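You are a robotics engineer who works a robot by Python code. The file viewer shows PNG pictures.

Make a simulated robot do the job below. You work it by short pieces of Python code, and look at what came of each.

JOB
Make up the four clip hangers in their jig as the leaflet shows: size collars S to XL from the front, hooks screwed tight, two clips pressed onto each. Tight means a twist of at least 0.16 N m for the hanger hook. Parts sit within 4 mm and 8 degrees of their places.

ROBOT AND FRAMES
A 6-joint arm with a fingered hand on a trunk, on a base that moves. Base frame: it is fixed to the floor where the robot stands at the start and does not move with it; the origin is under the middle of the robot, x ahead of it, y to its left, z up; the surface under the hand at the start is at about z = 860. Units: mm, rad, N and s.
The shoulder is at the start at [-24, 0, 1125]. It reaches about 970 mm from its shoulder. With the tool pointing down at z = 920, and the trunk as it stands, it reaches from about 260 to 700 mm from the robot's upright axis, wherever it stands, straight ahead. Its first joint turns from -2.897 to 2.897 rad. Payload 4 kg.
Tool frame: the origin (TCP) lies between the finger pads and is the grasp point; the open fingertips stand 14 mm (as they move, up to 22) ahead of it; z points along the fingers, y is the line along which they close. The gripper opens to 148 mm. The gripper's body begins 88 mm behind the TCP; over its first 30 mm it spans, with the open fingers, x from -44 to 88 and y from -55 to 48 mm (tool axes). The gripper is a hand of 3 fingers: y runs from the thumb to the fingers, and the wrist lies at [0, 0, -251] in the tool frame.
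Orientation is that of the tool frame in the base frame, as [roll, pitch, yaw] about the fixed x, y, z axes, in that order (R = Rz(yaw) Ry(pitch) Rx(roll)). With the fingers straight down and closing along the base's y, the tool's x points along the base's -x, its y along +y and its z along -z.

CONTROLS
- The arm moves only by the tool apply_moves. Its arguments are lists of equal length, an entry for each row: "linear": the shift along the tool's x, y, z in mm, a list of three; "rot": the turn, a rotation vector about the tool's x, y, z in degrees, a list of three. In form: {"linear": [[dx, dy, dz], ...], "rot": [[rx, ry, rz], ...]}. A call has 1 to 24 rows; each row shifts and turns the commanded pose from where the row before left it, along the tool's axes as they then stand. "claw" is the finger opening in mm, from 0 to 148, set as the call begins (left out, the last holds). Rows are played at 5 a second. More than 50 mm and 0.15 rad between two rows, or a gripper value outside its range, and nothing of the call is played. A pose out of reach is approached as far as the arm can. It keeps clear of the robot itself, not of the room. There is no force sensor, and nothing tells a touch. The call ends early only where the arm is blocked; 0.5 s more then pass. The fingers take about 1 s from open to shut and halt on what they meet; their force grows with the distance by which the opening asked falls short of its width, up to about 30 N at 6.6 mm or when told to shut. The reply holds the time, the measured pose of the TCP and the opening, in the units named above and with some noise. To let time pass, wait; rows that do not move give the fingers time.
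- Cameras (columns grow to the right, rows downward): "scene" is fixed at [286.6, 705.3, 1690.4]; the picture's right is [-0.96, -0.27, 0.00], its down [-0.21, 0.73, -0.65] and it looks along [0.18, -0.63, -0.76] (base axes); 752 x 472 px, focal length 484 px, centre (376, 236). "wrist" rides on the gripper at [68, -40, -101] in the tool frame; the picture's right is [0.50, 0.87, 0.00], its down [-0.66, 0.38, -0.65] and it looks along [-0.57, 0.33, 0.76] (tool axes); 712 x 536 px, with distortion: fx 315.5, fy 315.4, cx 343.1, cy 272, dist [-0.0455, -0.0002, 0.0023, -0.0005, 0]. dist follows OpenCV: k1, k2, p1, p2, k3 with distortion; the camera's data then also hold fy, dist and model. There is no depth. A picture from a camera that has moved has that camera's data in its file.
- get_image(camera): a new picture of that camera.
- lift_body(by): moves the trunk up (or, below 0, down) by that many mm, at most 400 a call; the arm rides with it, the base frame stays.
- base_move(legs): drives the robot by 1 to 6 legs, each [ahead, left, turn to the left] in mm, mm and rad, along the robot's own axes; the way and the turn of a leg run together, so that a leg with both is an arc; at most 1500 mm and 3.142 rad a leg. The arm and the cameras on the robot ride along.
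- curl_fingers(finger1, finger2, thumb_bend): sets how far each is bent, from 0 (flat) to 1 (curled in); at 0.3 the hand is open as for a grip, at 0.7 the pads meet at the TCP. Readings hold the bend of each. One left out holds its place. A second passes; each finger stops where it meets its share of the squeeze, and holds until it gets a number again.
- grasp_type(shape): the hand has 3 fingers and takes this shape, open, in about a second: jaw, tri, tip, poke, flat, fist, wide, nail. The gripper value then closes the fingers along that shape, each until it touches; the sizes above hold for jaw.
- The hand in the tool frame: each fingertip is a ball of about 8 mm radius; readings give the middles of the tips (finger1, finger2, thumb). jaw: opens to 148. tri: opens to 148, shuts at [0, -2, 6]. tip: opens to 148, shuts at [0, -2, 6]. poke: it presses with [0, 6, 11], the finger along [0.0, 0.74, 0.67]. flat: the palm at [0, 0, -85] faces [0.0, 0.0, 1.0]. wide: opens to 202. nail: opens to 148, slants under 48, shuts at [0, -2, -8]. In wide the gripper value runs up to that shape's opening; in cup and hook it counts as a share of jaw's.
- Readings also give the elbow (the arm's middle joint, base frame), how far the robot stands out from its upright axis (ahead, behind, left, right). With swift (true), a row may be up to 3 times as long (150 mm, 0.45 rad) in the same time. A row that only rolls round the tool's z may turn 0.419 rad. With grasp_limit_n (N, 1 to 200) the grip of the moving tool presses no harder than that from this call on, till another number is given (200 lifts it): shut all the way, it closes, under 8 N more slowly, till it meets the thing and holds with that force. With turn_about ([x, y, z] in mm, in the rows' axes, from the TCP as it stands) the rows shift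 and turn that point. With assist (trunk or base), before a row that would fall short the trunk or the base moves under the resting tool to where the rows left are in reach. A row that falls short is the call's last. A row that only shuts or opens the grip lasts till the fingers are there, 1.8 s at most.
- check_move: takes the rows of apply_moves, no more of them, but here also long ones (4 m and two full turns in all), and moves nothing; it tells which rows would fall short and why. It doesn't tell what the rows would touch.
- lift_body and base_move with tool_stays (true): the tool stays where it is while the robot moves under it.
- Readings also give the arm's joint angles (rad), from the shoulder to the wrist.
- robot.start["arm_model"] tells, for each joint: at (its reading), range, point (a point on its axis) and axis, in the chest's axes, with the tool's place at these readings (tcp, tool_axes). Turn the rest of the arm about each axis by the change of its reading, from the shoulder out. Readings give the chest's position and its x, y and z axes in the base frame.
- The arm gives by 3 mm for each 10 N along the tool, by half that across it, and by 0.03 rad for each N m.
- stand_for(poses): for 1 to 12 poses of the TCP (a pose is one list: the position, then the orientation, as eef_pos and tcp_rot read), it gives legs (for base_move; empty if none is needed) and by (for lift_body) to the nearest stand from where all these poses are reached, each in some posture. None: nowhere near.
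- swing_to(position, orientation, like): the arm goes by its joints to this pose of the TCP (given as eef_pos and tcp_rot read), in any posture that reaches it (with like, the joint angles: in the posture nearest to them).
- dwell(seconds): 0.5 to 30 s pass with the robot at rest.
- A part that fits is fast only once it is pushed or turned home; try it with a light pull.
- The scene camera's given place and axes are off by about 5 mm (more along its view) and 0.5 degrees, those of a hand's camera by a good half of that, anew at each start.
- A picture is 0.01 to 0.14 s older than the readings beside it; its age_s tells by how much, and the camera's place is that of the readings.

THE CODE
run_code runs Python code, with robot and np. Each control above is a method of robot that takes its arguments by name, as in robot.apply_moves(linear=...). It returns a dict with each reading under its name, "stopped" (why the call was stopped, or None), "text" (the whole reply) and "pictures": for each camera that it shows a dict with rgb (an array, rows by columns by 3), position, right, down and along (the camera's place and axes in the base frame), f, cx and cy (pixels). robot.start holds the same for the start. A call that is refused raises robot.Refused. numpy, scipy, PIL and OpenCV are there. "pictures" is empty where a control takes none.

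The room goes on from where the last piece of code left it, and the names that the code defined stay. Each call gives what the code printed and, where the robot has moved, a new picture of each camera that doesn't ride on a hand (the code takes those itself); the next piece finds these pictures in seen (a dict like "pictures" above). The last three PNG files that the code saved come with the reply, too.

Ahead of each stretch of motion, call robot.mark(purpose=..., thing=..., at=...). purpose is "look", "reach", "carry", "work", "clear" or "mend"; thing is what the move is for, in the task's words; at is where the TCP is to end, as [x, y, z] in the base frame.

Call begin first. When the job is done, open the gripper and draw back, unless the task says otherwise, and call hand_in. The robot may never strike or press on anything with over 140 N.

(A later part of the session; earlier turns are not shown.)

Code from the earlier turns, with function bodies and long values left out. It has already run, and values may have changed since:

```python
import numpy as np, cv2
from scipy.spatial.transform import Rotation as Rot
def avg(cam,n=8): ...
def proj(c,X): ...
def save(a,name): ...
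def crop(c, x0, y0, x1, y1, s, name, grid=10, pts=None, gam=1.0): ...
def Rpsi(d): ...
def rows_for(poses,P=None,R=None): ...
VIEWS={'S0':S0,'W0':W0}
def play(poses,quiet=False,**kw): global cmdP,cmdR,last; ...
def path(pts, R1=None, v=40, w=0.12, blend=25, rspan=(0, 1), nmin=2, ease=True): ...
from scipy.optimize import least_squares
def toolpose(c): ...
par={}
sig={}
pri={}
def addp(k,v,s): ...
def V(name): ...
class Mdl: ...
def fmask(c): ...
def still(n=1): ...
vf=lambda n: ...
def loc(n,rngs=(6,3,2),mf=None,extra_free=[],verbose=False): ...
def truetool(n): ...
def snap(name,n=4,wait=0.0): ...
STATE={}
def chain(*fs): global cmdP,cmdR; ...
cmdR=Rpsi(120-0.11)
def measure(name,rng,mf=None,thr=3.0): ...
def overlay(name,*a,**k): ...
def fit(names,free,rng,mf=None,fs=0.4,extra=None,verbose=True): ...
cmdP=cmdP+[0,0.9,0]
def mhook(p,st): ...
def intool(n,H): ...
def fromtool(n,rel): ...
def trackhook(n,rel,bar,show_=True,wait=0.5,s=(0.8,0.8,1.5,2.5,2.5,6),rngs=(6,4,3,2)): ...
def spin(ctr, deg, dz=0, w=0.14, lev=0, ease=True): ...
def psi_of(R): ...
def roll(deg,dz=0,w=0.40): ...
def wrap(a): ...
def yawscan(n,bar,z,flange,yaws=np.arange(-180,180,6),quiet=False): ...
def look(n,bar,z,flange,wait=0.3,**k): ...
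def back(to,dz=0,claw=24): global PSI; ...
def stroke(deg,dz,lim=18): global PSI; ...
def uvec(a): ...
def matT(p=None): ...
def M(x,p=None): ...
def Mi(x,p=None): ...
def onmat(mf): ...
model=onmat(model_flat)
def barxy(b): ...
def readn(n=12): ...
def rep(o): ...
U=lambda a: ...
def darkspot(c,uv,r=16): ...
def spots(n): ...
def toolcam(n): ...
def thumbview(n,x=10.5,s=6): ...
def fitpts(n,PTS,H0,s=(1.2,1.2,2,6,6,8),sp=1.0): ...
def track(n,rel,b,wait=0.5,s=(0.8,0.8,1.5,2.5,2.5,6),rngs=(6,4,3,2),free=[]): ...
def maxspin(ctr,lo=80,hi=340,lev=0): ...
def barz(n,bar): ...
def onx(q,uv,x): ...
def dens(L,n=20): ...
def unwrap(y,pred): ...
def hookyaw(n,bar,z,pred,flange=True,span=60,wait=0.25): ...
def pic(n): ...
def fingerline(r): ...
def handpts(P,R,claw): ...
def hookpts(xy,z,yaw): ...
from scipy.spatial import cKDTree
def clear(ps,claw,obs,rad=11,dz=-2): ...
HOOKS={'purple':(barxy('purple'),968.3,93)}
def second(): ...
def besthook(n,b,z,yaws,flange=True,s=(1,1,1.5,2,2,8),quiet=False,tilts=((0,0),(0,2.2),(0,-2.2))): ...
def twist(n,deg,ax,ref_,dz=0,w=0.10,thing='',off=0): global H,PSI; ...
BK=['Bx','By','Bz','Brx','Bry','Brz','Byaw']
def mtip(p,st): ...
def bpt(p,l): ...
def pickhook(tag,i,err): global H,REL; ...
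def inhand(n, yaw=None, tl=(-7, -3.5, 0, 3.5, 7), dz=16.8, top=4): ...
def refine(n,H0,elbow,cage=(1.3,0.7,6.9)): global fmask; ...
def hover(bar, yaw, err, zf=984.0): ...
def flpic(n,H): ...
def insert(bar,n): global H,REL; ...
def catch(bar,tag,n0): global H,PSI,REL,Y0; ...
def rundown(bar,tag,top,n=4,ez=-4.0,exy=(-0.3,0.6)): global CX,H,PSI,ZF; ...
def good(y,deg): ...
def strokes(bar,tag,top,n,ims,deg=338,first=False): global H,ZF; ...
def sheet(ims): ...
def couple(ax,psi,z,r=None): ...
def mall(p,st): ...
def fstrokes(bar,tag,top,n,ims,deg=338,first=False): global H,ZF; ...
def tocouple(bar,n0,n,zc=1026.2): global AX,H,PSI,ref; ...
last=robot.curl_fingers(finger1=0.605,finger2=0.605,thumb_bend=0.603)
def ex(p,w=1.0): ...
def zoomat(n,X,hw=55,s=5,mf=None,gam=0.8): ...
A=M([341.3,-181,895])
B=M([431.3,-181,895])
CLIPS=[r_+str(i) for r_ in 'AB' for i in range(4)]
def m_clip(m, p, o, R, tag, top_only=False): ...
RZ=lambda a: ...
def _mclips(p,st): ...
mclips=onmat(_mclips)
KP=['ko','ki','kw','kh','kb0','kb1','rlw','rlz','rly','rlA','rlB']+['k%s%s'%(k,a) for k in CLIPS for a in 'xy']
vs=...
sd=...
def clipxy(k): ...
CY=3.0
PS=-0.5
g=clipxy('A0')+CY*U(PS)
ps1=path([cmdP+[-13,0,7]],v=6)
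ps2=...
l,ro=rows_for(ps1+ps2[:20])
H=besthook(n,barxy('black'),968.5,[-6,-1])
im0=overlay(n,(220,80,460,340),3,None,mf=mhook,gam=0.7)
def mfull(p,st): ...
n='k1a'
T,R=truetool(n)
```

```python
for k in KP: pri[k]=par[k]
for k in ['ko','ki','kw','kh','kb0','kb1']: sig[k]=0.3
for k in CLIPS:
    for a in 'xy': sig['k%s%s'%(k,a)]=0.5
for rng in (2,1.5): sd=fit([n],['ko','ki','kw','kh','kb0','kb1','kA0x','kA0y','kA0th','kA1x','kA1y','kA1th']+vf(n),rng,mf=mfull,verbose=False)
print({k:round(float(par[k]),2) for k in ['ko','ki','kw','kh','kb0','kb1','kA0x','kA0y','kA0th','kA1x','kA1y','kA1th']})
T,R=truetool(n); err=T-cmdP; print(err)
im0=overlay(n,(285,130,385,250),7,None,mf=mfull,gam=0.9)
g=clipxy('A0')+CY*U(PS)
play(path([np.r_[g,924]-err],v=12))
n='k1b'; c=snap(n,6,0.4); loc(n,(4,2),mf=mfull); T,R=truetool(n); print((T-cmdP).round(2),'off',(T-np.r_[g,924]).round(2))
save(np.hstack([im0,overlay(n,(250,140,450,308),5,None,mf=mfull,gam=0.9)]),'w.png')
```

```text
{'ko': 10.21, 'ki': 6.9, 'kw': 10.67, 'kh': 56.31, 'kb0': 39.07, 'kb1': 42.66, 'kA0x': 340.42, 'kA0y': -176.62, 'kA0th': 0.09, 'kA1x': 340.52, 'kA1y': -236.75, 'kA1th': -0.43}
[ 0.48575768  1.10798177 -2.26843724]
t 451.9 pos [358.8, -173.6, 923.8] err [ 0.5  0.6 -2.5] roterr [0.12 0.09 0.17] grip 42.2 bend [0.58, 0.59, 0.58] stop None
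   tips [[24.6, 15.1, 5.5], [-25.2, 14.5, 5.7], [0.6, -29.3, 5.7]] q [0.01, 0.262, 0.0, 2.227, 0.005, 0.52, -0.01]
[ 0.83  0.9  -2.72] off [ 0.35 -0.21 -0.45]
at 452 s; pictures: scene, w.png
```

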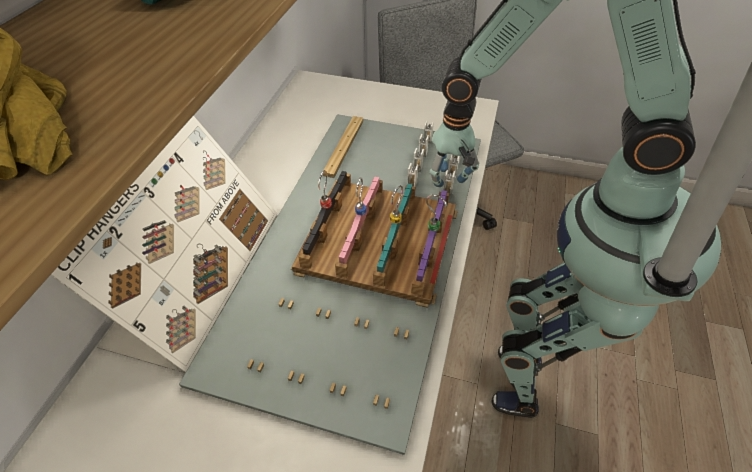

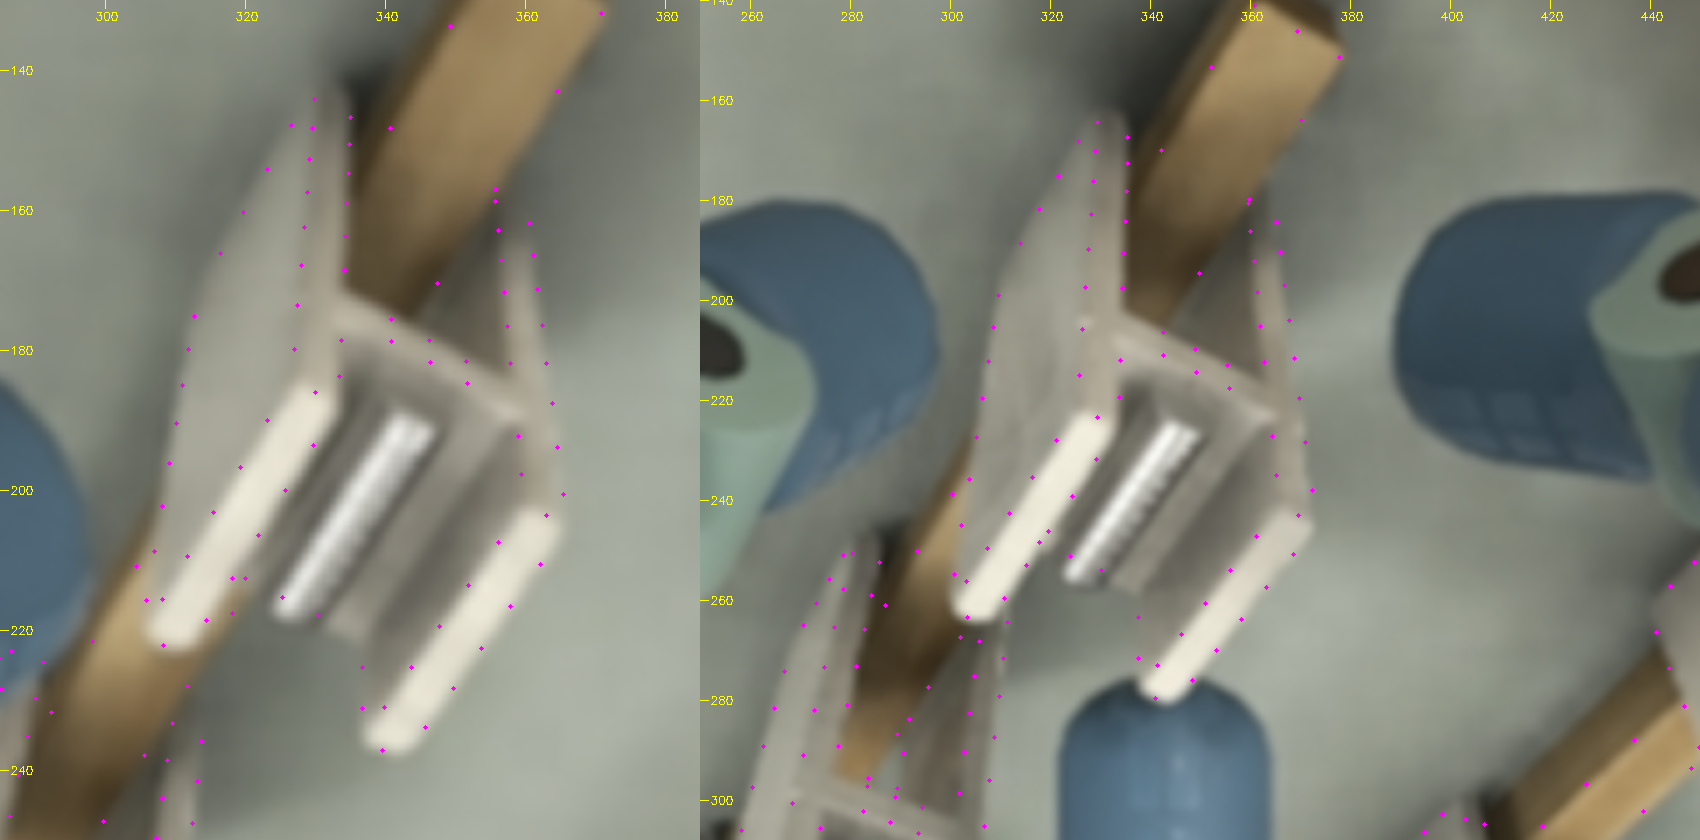

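```python
KK=['Kx','Ky','Kz','Krx','Kry','Krz']
def Rk(K): return Rot.from_euler('xyz',K[3:],degrees=True).as_matrix()
def mheld(p,st):
    m=Mdl(); K=np.array([p[k] for k in KK]); m_clip(m,p,K[:3],Rk(K),'held'); return m.done()
def tipmask(c):
    Mk=np.zeros(c['rgb'].shape[:2],np.uint8); P,R=toolpose(c)
    for t in c['tips']:
        r=np.hypot(t[0],t[1]); u=np.array([t[0],t[1],0])/r
        if t[0]<-4: continue
        for s_ in np.linspace(-2,40,12):
            X=(t+u*s_*0.55+[0,0,-s_*0.83])@R.T+P; uv=proj(c,X); d=(X-c['position'])@c['along']; cv2.circle(Mk,(int(uv[0]),int(uv[1])),int(10.2*315/d),1,-1)
    Mk[448:]=1; return Mk
def fitclip(n,K0,s=(1.5,1.5,1.5,3,3,3),rngs=(6,4,3,2,1.5),mf=None,quiet=False):
    global fmask
    for k,v,s_ in zip(KK,K0,s): addp(k,v,s_)
    fm=fmask; fmask=tipmask; mf=mf or mheld
    try:
        for rng in rngs: sd=fit([n],KK,rng,mf=mf,verbose=False,fs=1.2 if rng>3 else 0.6)
        o=measure(n,1.0,mheld)
    finally: fmask=fm
    K=np.array([par[k] for k in KK]); sc=o[:,5].sum() if len(o) else 0
    if not quiet: print(n,'clip',K.round(2).tolist(),'sd',np.round([sd[k] for k in KK],2),'score',round(sc))
    return K,sc
def krel(n,K): T,R=truetool(n); return R.T@(K[:3]-T),R.T@Rk(K)
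def kfrom(n,rel): T,R=truetool(n); return np.r_[T+R@rel[0],Rot.from_matrix(R@rel[1]).as_euler('xyz',degrees=True)]
play(still(1),claw=0,grasp_limit_n=7)
STATE['A0']='hand'; n='k1c'; c=snap(n,6,0.3); loc(n,(4,2),mf=mfull)
K,sc=fitclip(n,np.r_[clipxy('A0'),870,0,0,-0.5]); print(K[:2]-clipxy('A0')); KREL=krel(n,K); print(KREL[0].round(2))
save(np.hstack([overlay(n,(270,140,430,310),5,None,mf=mheld,gam=0.9),crop(c,270,140,430,310,5,None,gam=0.9)]),'w.png')
```

```text
t 453.2 pos [358.8, -173.6, 923.9] err [ 0.5  0.6 -2.4] roterr [0.12 0.09 0.17] grip 23.9 bend [0.65, 0.63, 0.64] stop None
   tips [[16.0, 9.2, 5.5], [-17.7, 10.7, 5.5], [0.5, -17.5, 4.5]] q [0.01, 0.262, 0.0, 2.227, 0.005, 0.52, -0.01]
k1c clip [356.62, -172.96, 870.38, 1.38, 1.23, -3.51] sd [0.29 0.5  0.66 0.56 0.33 0.5 ] score 44
[0.8567953  0.14576425]
[ 0.2  -2.48 53.45]
at 453 s; pictures: scene, w.png
```

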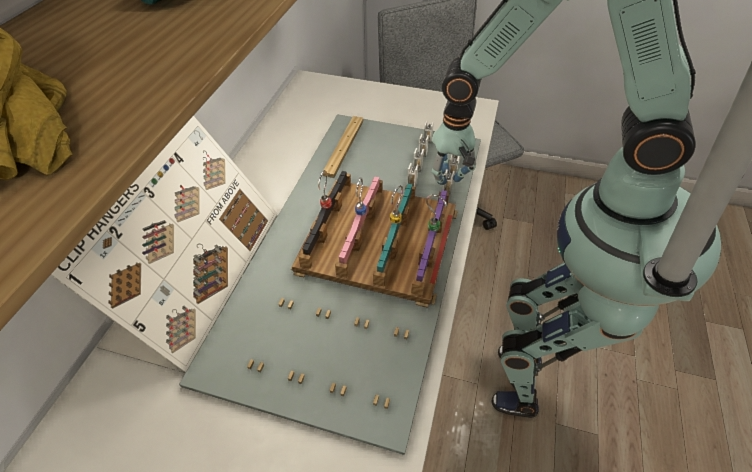

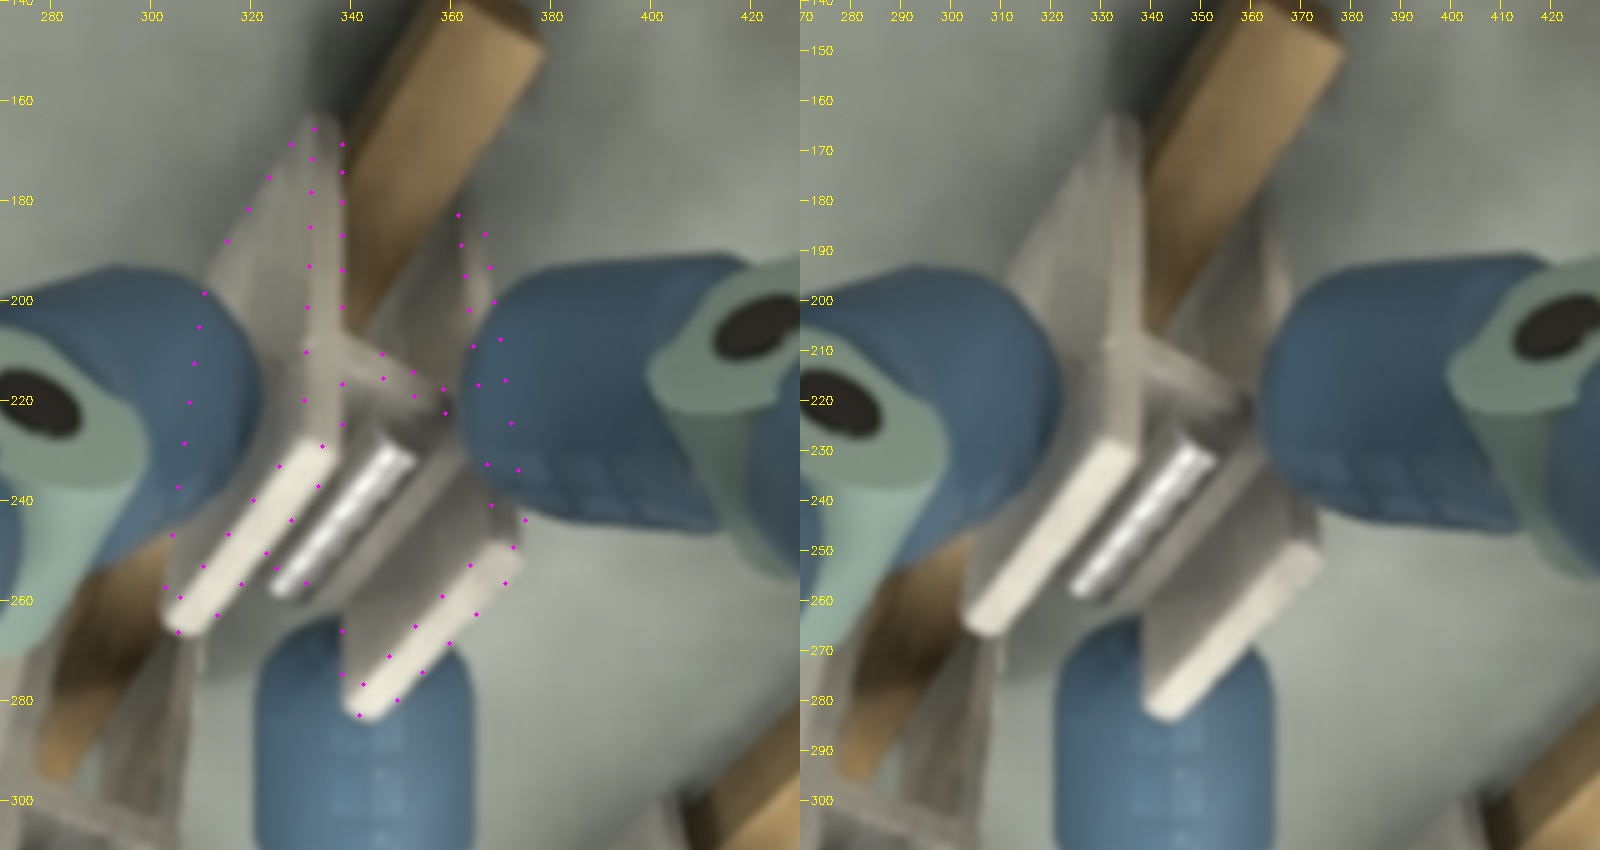

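```python
ZT=par['zJ']+par['z1']-par['z0']; print(ZT)
def seat(bar,s):
    th=par[bar+'Jth']; return M(np.array([par[bar+'Jx'],par[bar+'Jy']])+s*95*U(90+th)),th+par['matth']
def kpose(xy,zf,yaw,err,rel=None):
    rel=KREL if rel is None else rel; R1=RZ(yaw)@rel[1].T; return np.r_[xy,zf]-R1@rel[0]-err,R1
def clipclear(ps,err):
    pts=np.array([[x,y,z] for x in (-10.2,0,10.2) for y in (-11,0,11) for z in np.arange(0,57,4)]); tr=cKDTree(np.vstack([hookpts(*HOOKS[k]) for k in HOOKS]))
    Q=[(cmdP,cmdR)]+ps; out=1e9; out2=1e9
    for (a,Ra),(b_,Rb) in zip(Q[:-1],Q[1:]):
        for t in np.arange(0.2,1.01,0.2):
            P=a+(b_-a)*t+err; X=(pts@KREL[1].T+KREL[0])@Rb.T+P; out=min(out,tr.query(X)[0].min()-1.5)
            out2=min(out2,min(tr.query(f)[0].min() for f in handpts(P,Rb,24))-11)
    return round(out,1),round(out2,1)
par['purpleJth']=0.0
xy,yaw=seat('purple',1); err=np.array([0.2,0.6,-2.4]); p1,R1=kpose(xy,947,yaw,err); print(p1,psi_of(R1))
ps=chain(lambda:path([cmdP+[0,0,14]],v=7,ease=False),lambda:path([np.r_[cmdP[:2],990],np.r_[cmdP[0],-40,1116],np.r_[p1[0],95,1116],np.r_[p1[:2],1040],p1],R1,v=44,blend=[30,45,35,15],rspan=(0.1,0.8)))
print(len(ps),clipclear(ps,err)); assert min(clipclear(ps,err))>6
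robot.mark(purpose="carry",thing="clip for the purple hanger",at=[round(float(v),1) for v in p1+[0,0,-48]])
play(ps,grasp_limit_n=18)
def ktrack(n,bar,s,wait=0.5,rngs=(6,4,3,2,1.5),sg=(1.5,1.5,1.5,3,3,3),hide=True):
    c=snap(n,6,wait); T0,R0_=toolpose(c); K0=np.r_[T0+R0_@KREL[0],Rot.from_matrix(R0_@KREL[1]).as_euler('xyz',degrees=True)]
    hull=cv2.convexHull(np.int32(proj(V(n),np.array([[x,y,z] for x in (-13,13) for y in (-14,14) for z in (-2,58)])@Rk(K0).T+K0[:3]))); c['mask']=[hull[:,0]]
    for a in ('x','y','th'): pri[bar+'J'+a]=par[bar+'J'+a]; sig[bar+'J'+a]=0.6 if a!='th' else 0.25
    loc(n,(5,3,2),mf=mfull,extra_free=[bar+'Jx',bar+'Jy',bar+'Jth']); T,R=truetool(n); K0=kfrom(n,KREL)
    K,sc=fitclip(n,K0,s=sg,rngs=rngs,quiet=True); xy,yaw=seat(bar,s)
    f=lambda K:np.r_[K[:2]-xy,K[2],K[3:5],K[5]-yaw].round(2).tolist()
    print(n,'tool-cmd',(T-cmdP).round(2),'clip',f(K),'pred',f(K0),'score',round(sc),'tips',last['fingertips'])
    def both(p,st):
        a=mfull(p,st); h=mheld(p,st); a.P=np.vstack([a.P,h.P]); a.T=np.vstack([a.T,h.T]); a.tag=np.r_[a.tag,h.tag]; a.occ=a.occ+h.occ; return a
    save(np.hstack([overlay(n,(270,110,430,310),4.5,None,mf=both,gam=0.9),crop(c,270,110,430,310,4.5,None,gam=0.9)]),'w.png'); return K
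K=ktrack('k1d','purple',1); overlay('k1d',(0,0,712,536),1.5,'w0.png',mf=mfull)
```

```text
938.2373844721221
[ 360.25546366  121.36736196 1002.87361258] 2.687713697736869
15 (np.float64(21.2), np.float64(48.4))
t 456.7 pos [359.5, 121.9, 1001.3] err [-0.8  0.5 -1.6] roterr [ 0.21 -0.11  0.1 ] grip 21.6 bend [0.67, 0.66, 0.66] stop None
   tips [[14.6, 5.7, 3.7], [-15.8, 6.9, 4.4], [-0.1, -10.1, 1.7]] q [-0.691, 0.335, 0.0, 1.841, -0.15, 0.862, 0.735]
k1d tool-cmd [-0.17  1.   -2.15] clip [-2.28, -1.54, 946.66, -2.93, -0.51, 0.4] pred [-0.39, -0.27, 947.24, 0.19, -0.19, 0.07] score 14 tips [[14.6, 5.7, 3.7], [-15.8, 6.9, 4.4], [-0.1, -10.1, 1.7]]
at 457 s; pictures: scene, w.png, w0.png
```

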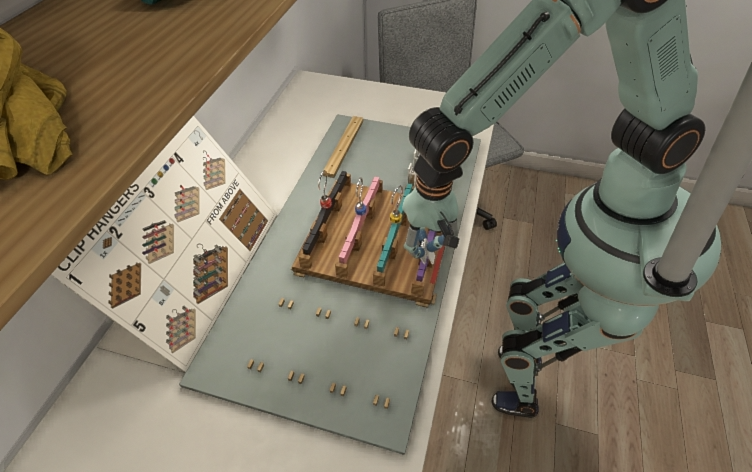

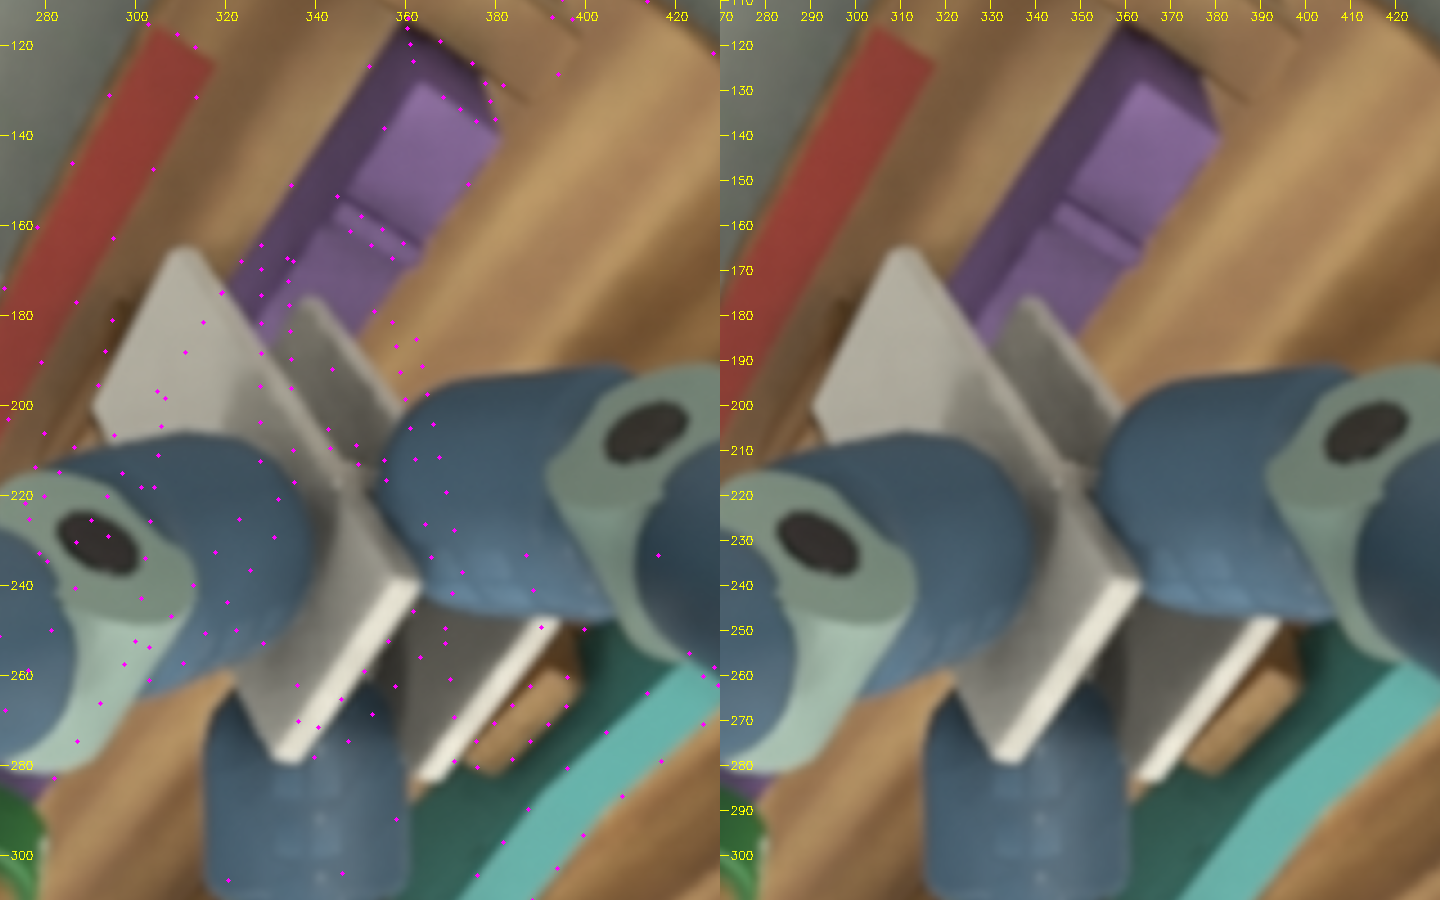

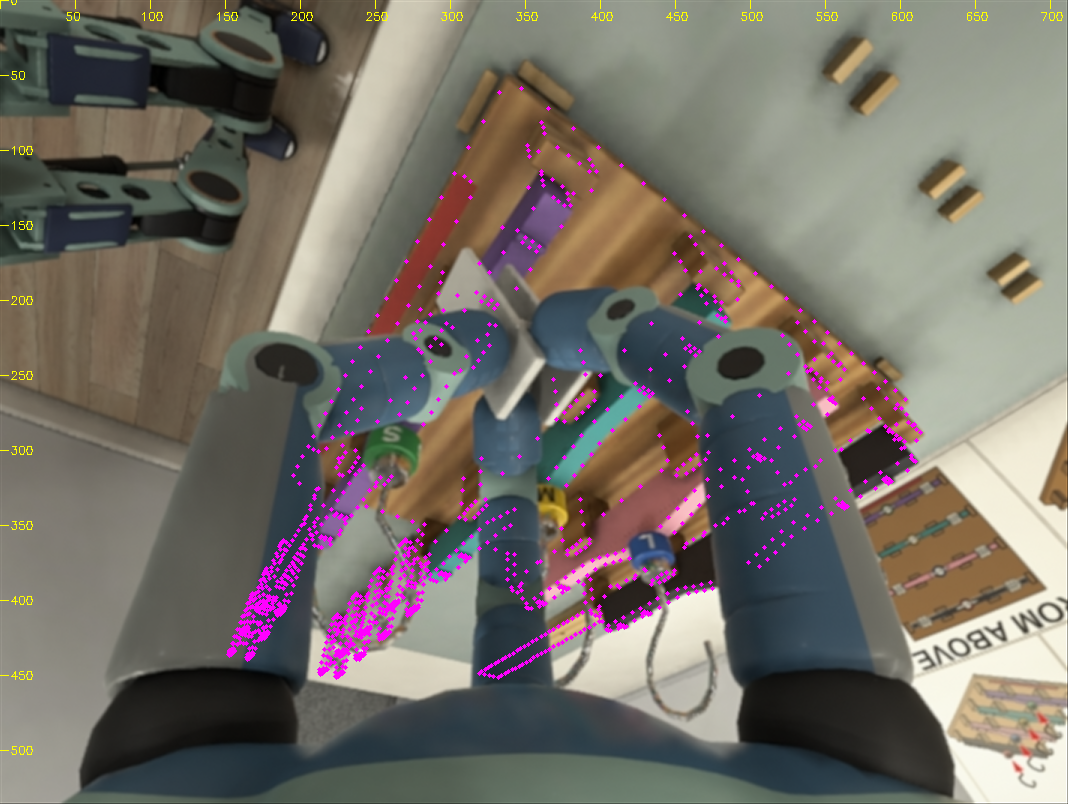

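```python
def kpts(n,obs,K0,s=(20,20,20,40,40,20)):
    cc=V(n); f=lambda x:np.r_[np.concatenate([proj(cc,Rk(x)@np.array(l,float)+x[:3])-uv for l,uv in obs]),(x-K0)/s]
    sol=least_squares(f,K0); return sol.x,sol.fun[:-6]
m_=8.6;w_=10.7;h_=56.3
obs=[((-m_,w_,h_),(360,239.5)),((-m_,-w_,h_),(333.5,279)),((m_,w_,h_),(391.5,246)),((m_,-w_,h_),(364.5,283)),((-m_,w_,0),(311,165)),((-10.2,-w_,0),(290.5,200)),((m_,w_,0),(338,176))]
n='k1d'; Kp,res=kpts(n,obs,kfrom(n,KREL)+[-15,0,0,0,25,0]); print(Kp.round(2).tolist(),res.round(1))
K,sc=fitclip(n,Kp,rngs=(3,2,1.5)); KREL=krel(n,K); print(KREL[0].round(1))
T,R=truetool(n); print('tips in clip frame',((np.array(last['fingertips'])@R.T+T-K[:3])@Rk(K)).round(1))
c2=snap('k1e',6); print('change',np.abs(c2['rgb']-VIEWS[n]['rgb'])[150:300,280:410].mean())
save(np.hstack([overlay(n,(270,140,430,310),5,None,mf=mheld,gam=0.9),crop(c2,270,140,430,310,5,None,gam=0.9)]),'w.png')
```

```text
[348.55, 115.71, 948.35, -6.03, 22.51, 0.89] [ 0.4 -0.  -0.3  0.2  0.1  0.2 -0.4 -0.7 -0.1  0.4 -0.6  0.7  0.8 -0.6]
k1d clip [348.54, 116.14, 949.66, -6.97, 21.78, 0.06] sd [0.27 0.34 0.65 0.57 0.39 0.72] score 39
[ -4.6 -13.   50.9]
tips in clip frame [[ -2.   14.8  52.2]
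 [  0.4 -15.4  49.4]
 [-16.8  -0.   46.5]]
change 5.4107523
at 457 s; pictures: w.png
```

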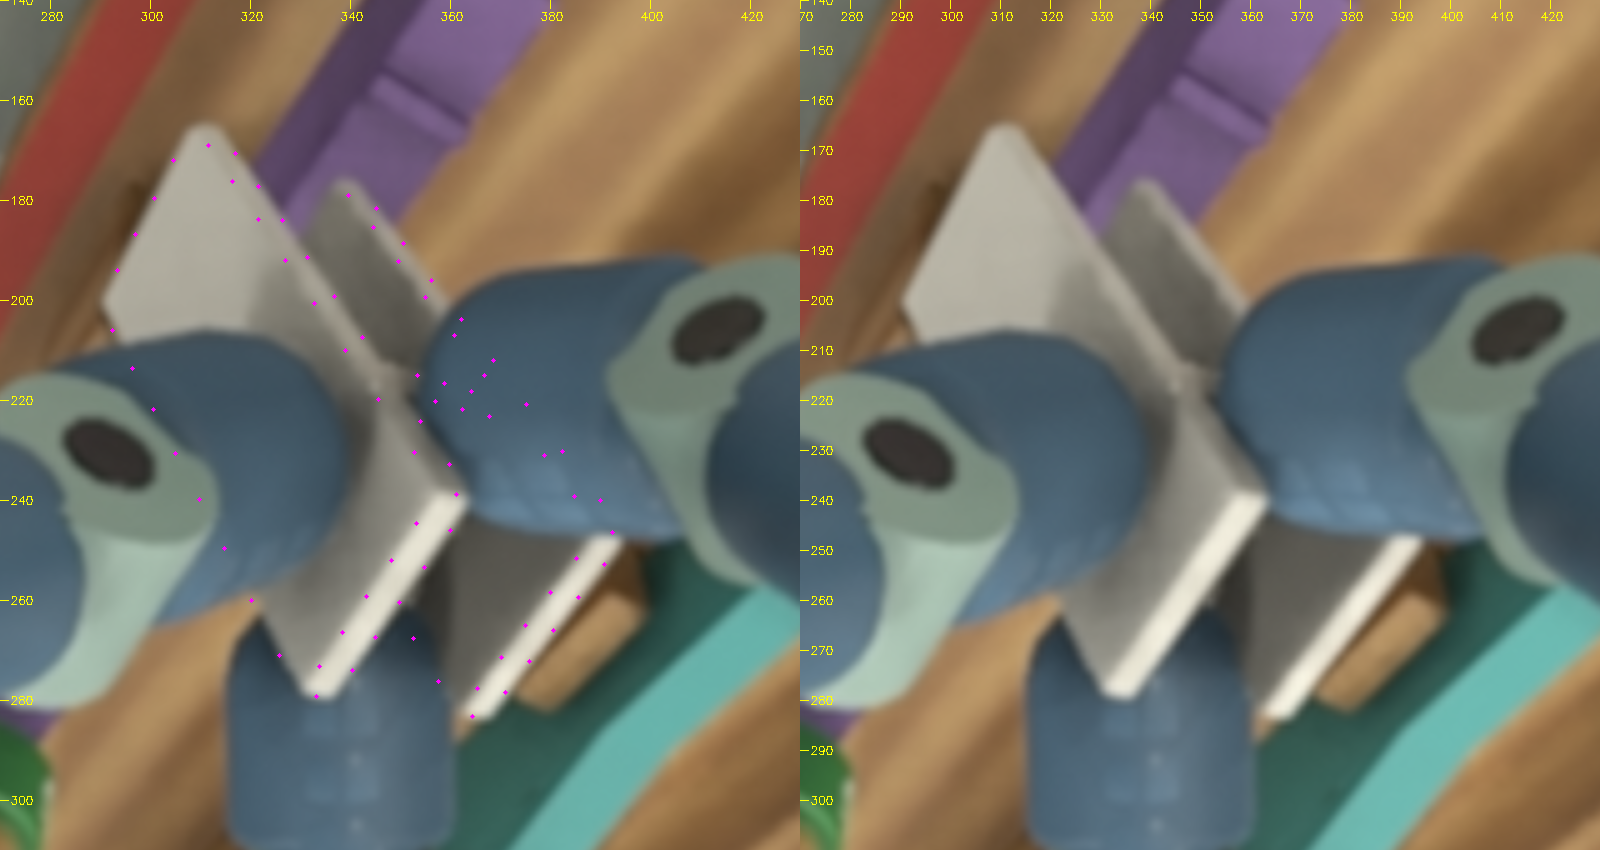

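```python
K=(K+Kp)/2; KREL=krel(n,K)
T,R=truetool(n); err=T-cmdP; xy,yaw=seat('purple',1); p1,R1=kpose(xy,946,yaw,err); print(p1.round(1),xy)
ps=path([p1],R1,v=6,w=0.1); print(len(ps),clipclear(ps,err))
print([round(float((p+err+R_@KREL[0])[2]),1) for p,R_ in ps])
l,ro=rows_for(ps+[(p1+[0,0,-55],R1)]); t=robot.check_move(linear=l,rot=ro)['text']; print(t[:200]); assert 'every row' in t
robot.mark(purpose="mend",thing="clip for the purple hanger",at=[round(float(v),1) for v in p1])
play(ps)
K=ktrack('k1f','purple',1,rngs=(4,3,2,1.5))
```

```text
[ 350.7  121.2 1000.8] [359.26890232 121.69569638]
7 (np.float64(79.6), np.float64(37.4))
[948.7, 947.7, 946.7, 946.1, 945.9, 945.9, 946.0]
every row is in reach
fingertips at the last pose, as now bent (base frame): [[357.0, 135.0, 945.0], [359.0, 105.0, 943.0], [342.0, 121.0, 939.0]]
t 458.6 pos [349.9, 120.4, 999.0] err [-0.8 -0.8 -1.8] roterr [ 0.3  -0.22  0.33] grip 21.2 bend [0.67, 0.66, 0.66] stop None
   tips [[14.6, 5.7, 3.7], [-15.8, 6.9, 4.4], [-0.1, -10.1, 1.7]] q [-0.81, 0.185, 0.0, 2.192, -0.833, 0.438, 1.504]
k1f tool-cmd [-1.63  1.31 -2.26] clip [-1.72, 0.41, 946.68, -0.27, -0.04, 0.01] pred [-1.36, 0.37, 945.91, 0.28, -0.15, 0.29] score 42 tips [[14.6, 5.7, 3.7], [-15.8, 6.9, 4.4], [-0.1, -10.1, 1.7]]
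at 459 s; pictures: scene, w.png
```

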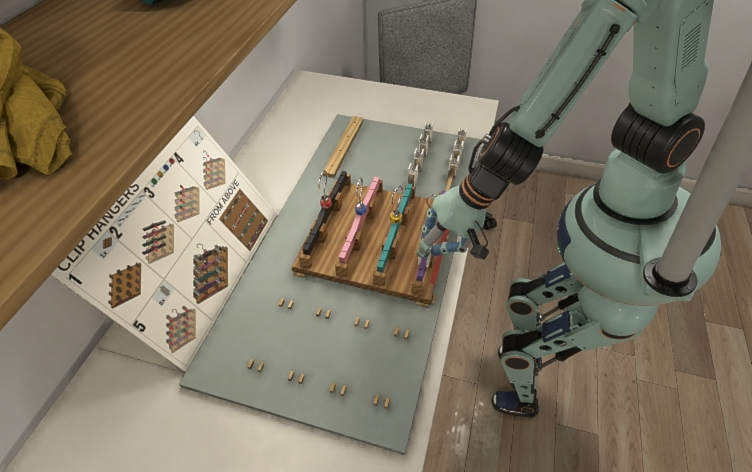

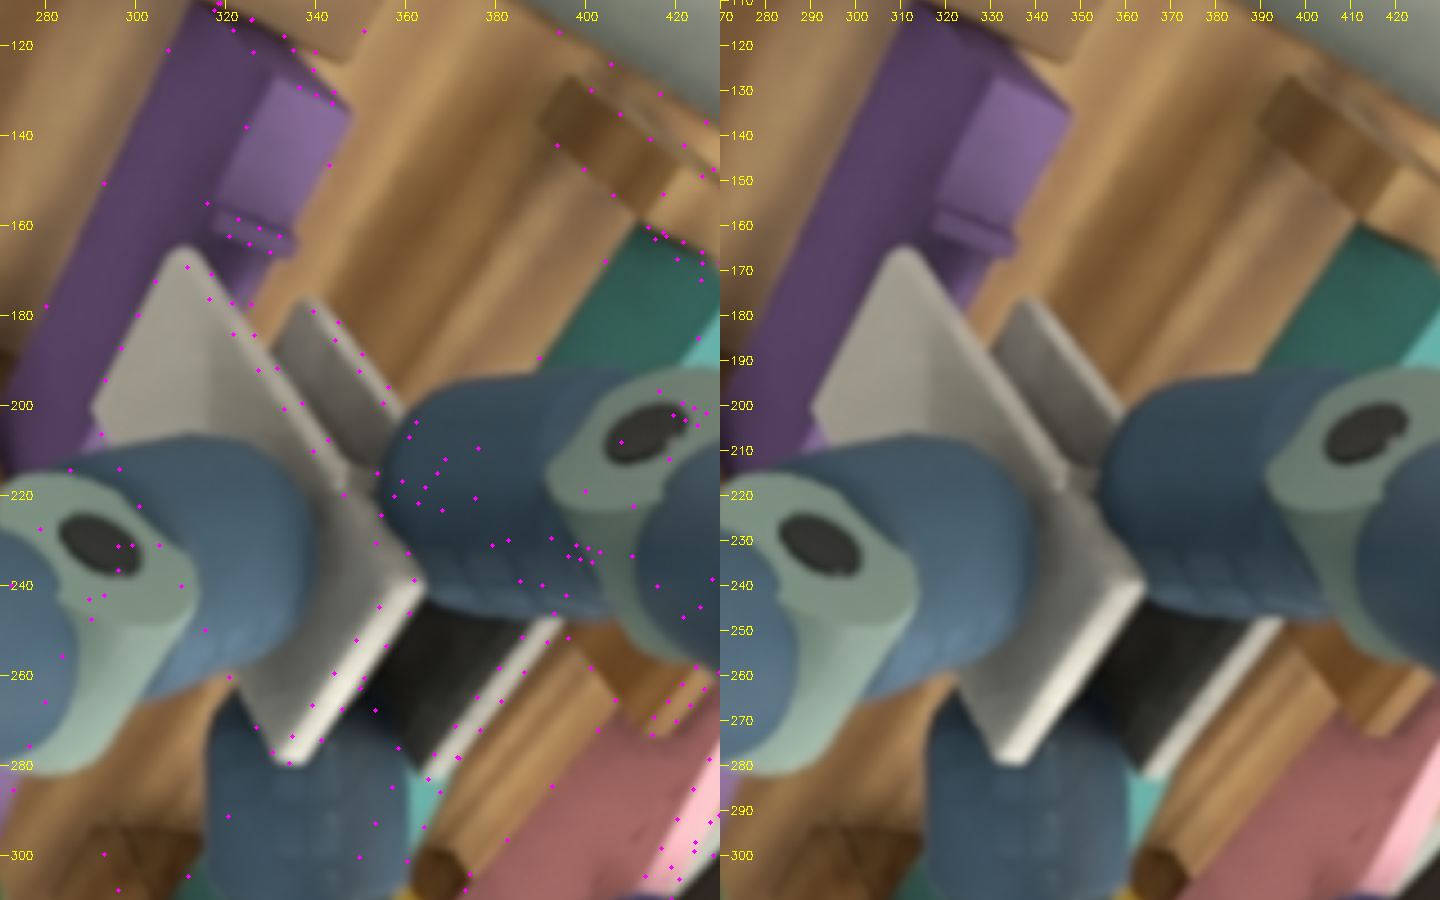

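```python
def m_clip(m,p,o,R,tag,top_only=False):
    # origin: middle of the feet; plates face +-x
    m.frame(o,0,tag,R); ko,ki,w,h=p['ko'],p['ki'],p['kw'],p['kh']
    for e in (-1,1):
        m.block((e*ki,-w,0),(e*ko,w,h))
        for x in (ki,ko): m.edge((e*x,-w,h),(e*x,w,h),5,0.15); m.edge((e*x,-w,0),(e*x,w,0),5,0.15)
        for s in (-1,1):
            m.edge((e*ki,s*w,h),(e*ko,s*w,h),2,0.4); m.edge((e*ki,s*w,0),(e*ko,s*w,0),3,0.35)
            m.edge((e*ko,s*w,0),(e*ko,s*w,h),10,0.06); m.edge((e*ki,s*w,0),(e*ki,s*w,p['kb0']),8,0.08); m.edge((e*ki,s*w,p['kb1']),(e*ki,s*w,h),2,0.3)
        for z in (p['kb0'],p['kb1']): m.edge((-ki,e*w,z),(ki,e*w,z),3,0.28)
    m.block((-ki,-w,p['kb0']),(ki,w,p['kb1']))
K_=K.copy()
par['kz']=868.8; par['kh']=57.6; par['kb0']+=1.2; par['kb1']+=1.2
for k,s_ in (('kz',1.0),('kh',1.0),('kb0',1),('kb1',1),('kw',0.4),('ko',0.3),('ki',0.3)): pri[k]=par[k]; sig[k]=s_
for rng in (3,2,1.5): sd=fit(['k1a','k1b','h2v','h2u','h3g','h2g','h3m'],['kz','kh','kb0','kb1','kw','ko','ki','kA0x','kA0y','kB0x','kB0y'],rng,mf=mclips,verbose=False)
print({k:round(float(par[k]),2) for k in ['kz','kh','kb0','kb1','kw','ko','ki','kA0x','kA0y','kB0x','kB0y']})
n='k1f'; xy,yaw=seat('purple',1)
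obs=[((-m_,11,par['kh']),(361,239)),((-m_,-11,par['kh']),(334.5,280)),((m_,11,par['kh']),(392,246)),((m_,-11,par['kh']),(365,283)),((-m_,11,0),(311,164.5)),((-10.2,-11,0),(290,200.5)),((m_,11,0),(338.3,176))]
Kp,res=kpts(n,obs,K_); print(np.r_[Kp[:2]-xy,Kp[2:]].round(2).tolist(),res.round(1))
K,sc=fitclip(n,Kp,rngs=(3,2,1.5)); print(K[:2]-xy)
def both(p,st):
    a=mfull(p,st); h=mheld(p,st); a.P=np.vstack([a.P,h.P]); a.T=np.vstack([a.T,h.T]); a.tag=np.r_[a.tag,h.tag]; a.occ=a.occ+h.occ; return a
save(np.hstack([overlay(n,(270,110,430,310),4.5,None,mf=both,gam=0.9),overlay('k1b',(270,110,430,310),4.5,None,mf=mclips,gam=0.9)]),'w.png')
```

```text
{'kz': 869.81, 'kh': 56.41, 'kb0': 39.31, 'kb1': 44.9, 'kw': 10.61, 'ko': 10.19, 'ki': 6.88, 'kA0x': 340.47, 'kA0y': -176.74, 'kB0x': 430.78, 'kB0y': -176.77}
[-0.87, -0.07, 944.84, 0.58, 0.71, 0.19] [ 0.6  0.3 -0.7 -0.1  0.4 -0.3 -0.6 -0.4  0.1  0.6 -0.3  0.9  0.5 -1.1]
k1f clip [357.67, 122.44, 946.51, -0.04, -0.03, -0.73] sd [0.37 0.24 0.52 0.43 0.33 0.52] score 56
[-1.64407699  0.51643395]
at 459 s; pictures: w.png
```

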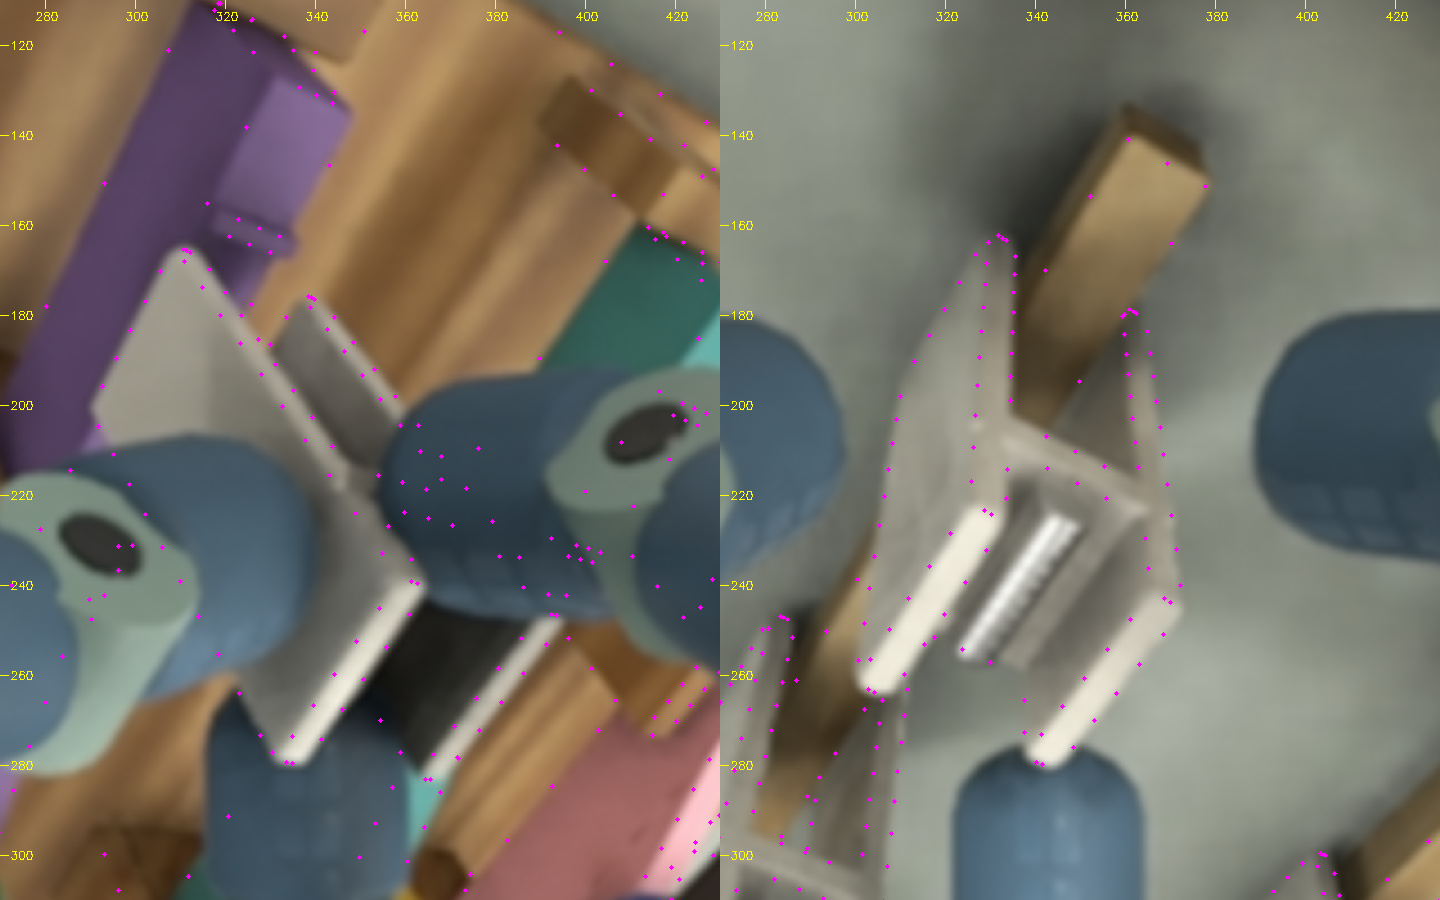

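```python
K=(K+Kp)/2; KREL=krel(n,K); T,R=truetool(n); err=T-cmdP
p1,R1=kpose(xy,942,yaw,err); print((p1-cmdP).round(2))
robot.mark(purpose="carry",thing="clip for the purple hanger",at=[round(float(v),1) for v in p1+[0,0,-43]])
play(chain(lambda:path([p1],R1,v=3,ease=False),lambda:path([p1+[0,0,-10]],v=3.5)))
K=ktrack('k1g','purple',1,rngs=(4,3,2,1.5))
def barpose(n,bar,sv=None,K=None,quiet=False):
    b=barxy(bar)
    for k,v,s_ in zip(BK,[b[0],b[1],913.55,0,0,par[bar+'Jth']+par['matth'],HOOKS[bar][2]+0.5],[1,1.2,3,3,2,0.5,0.5]): addp(k,v,s_)
    vs=[n]
    if sv: S=avg('scene',6); S['st']=dict(STATE); VIEWS[sv]=S; vs.append(sv)
    for rng in (5,3,2): fit(vs,BK[:6],rng,mf=mtip,verbose=False)
    o=np.array([par[k] for k in BK[:6]])-[b[0],b[1],913.55,0,0,0]
    if not quiet: print('bar',o.round(2).tolist())
    return o
barpose('k1g','purple','Sk')
```

```text
[ 0.95  0.08 -3.73]
t 460.5 pos [351.2, 121.6, 986.3] err [-0.4  0.4 -0.8] roterr [ 0.47 -0.07  0.36] grip 21.2 bend [0.67, 0.66, 0.66] stop None
   tips [[14.4, 5.4, 4.7], [-15.8, 6.9, 4.4], [-0.1, -10.1, 1.7]] q [-0.805, 0.213, 0.0, 2.206, -0.927, 0.407, 1.599]
k1g tool-cmd [-1.24  0.82 -2.24] clip [-0.71, -0.12, 933.06, -0.75, 0.58, 0.52] pred [0.47, -0.04, 932.03, 0.37, -0.09, 0.32] score 53 tips [[14.4, 5.4, 4.7], [-15.8, 6.9, 4.4], [-0.1, -10.1, 1.7]]
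bar [-0.36, 0.06, 0.36, -0.01, 0.38, -0.63]
at 461 s; pictures: scene, w.png
```

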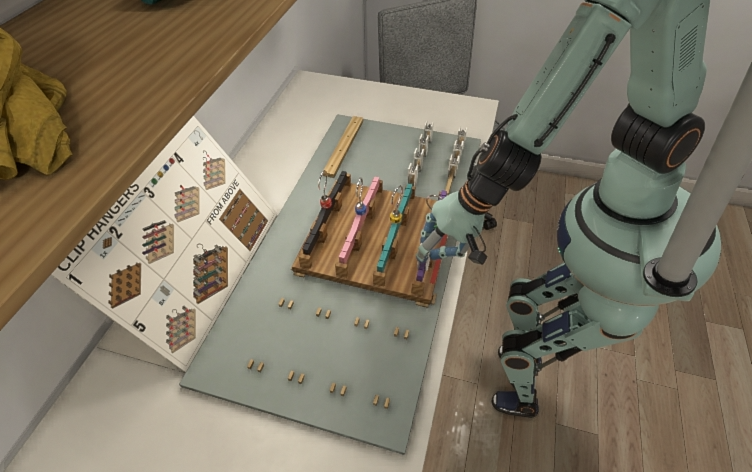

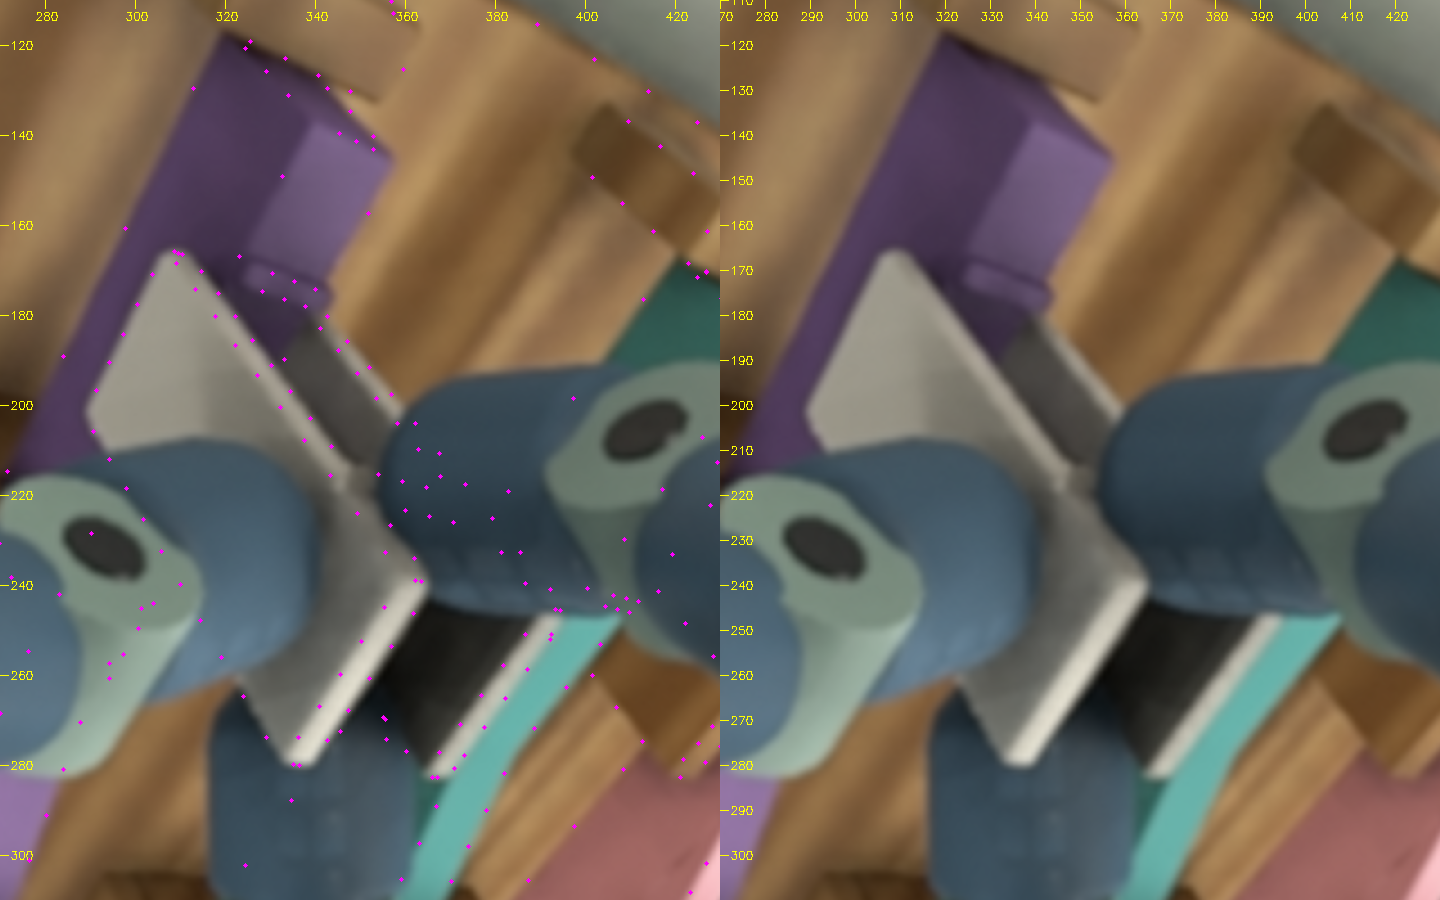

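```python
KREL=krel('k1g',K)
robot.mark(purpose="work",thing="clip on the purple bar",at=[round(float(v),1) for v in cmdP+[0,0,-34]])
play(path([cmdP+[0.2,0,-30.5]],v=7))
K=ktrack('k1h','purple',1,rngs=(4,3,2,1.5)); barpose('k1h','purple','Sk')
overlay('Sk',(400,170,470,300),7,'s.png',mf=mtip)
```

```text
t 462.4 pos [351.4, 121.4, 955.9] err [-0.4  0.2 -0.7] roterr [ 0.3  -0.08  0.41] grip 21.5 bend [0.67, 0.66, 0.66] stop None
   tips [[14.3, 5.0, 4.9], [-15.0, 6.6, 4.2], [-0.1, -10.1, 1.7]] q [-0.798, 0.279, 0.0, 2.225, -1.107, 0.36, 1.787]
k1h tool-cmd [-1.45  0.72 -1.14] clip [-0.48, -0.67, 903.97, -1.82, 0.32, 1.28] pred [-0.37, -0.31, 903.67, -0.76, 0.45, 0.11] score 43 tips [[14.3, 5.0, 4.9], [-15.0, 6.6, 4.2], [-0.1, -10.1, 1.7]]
bar [-0.45, 0.27, 0.59, -0.13, 0.01, -0.23]
at 462 s; pictures: scene, w.png, s.png
```

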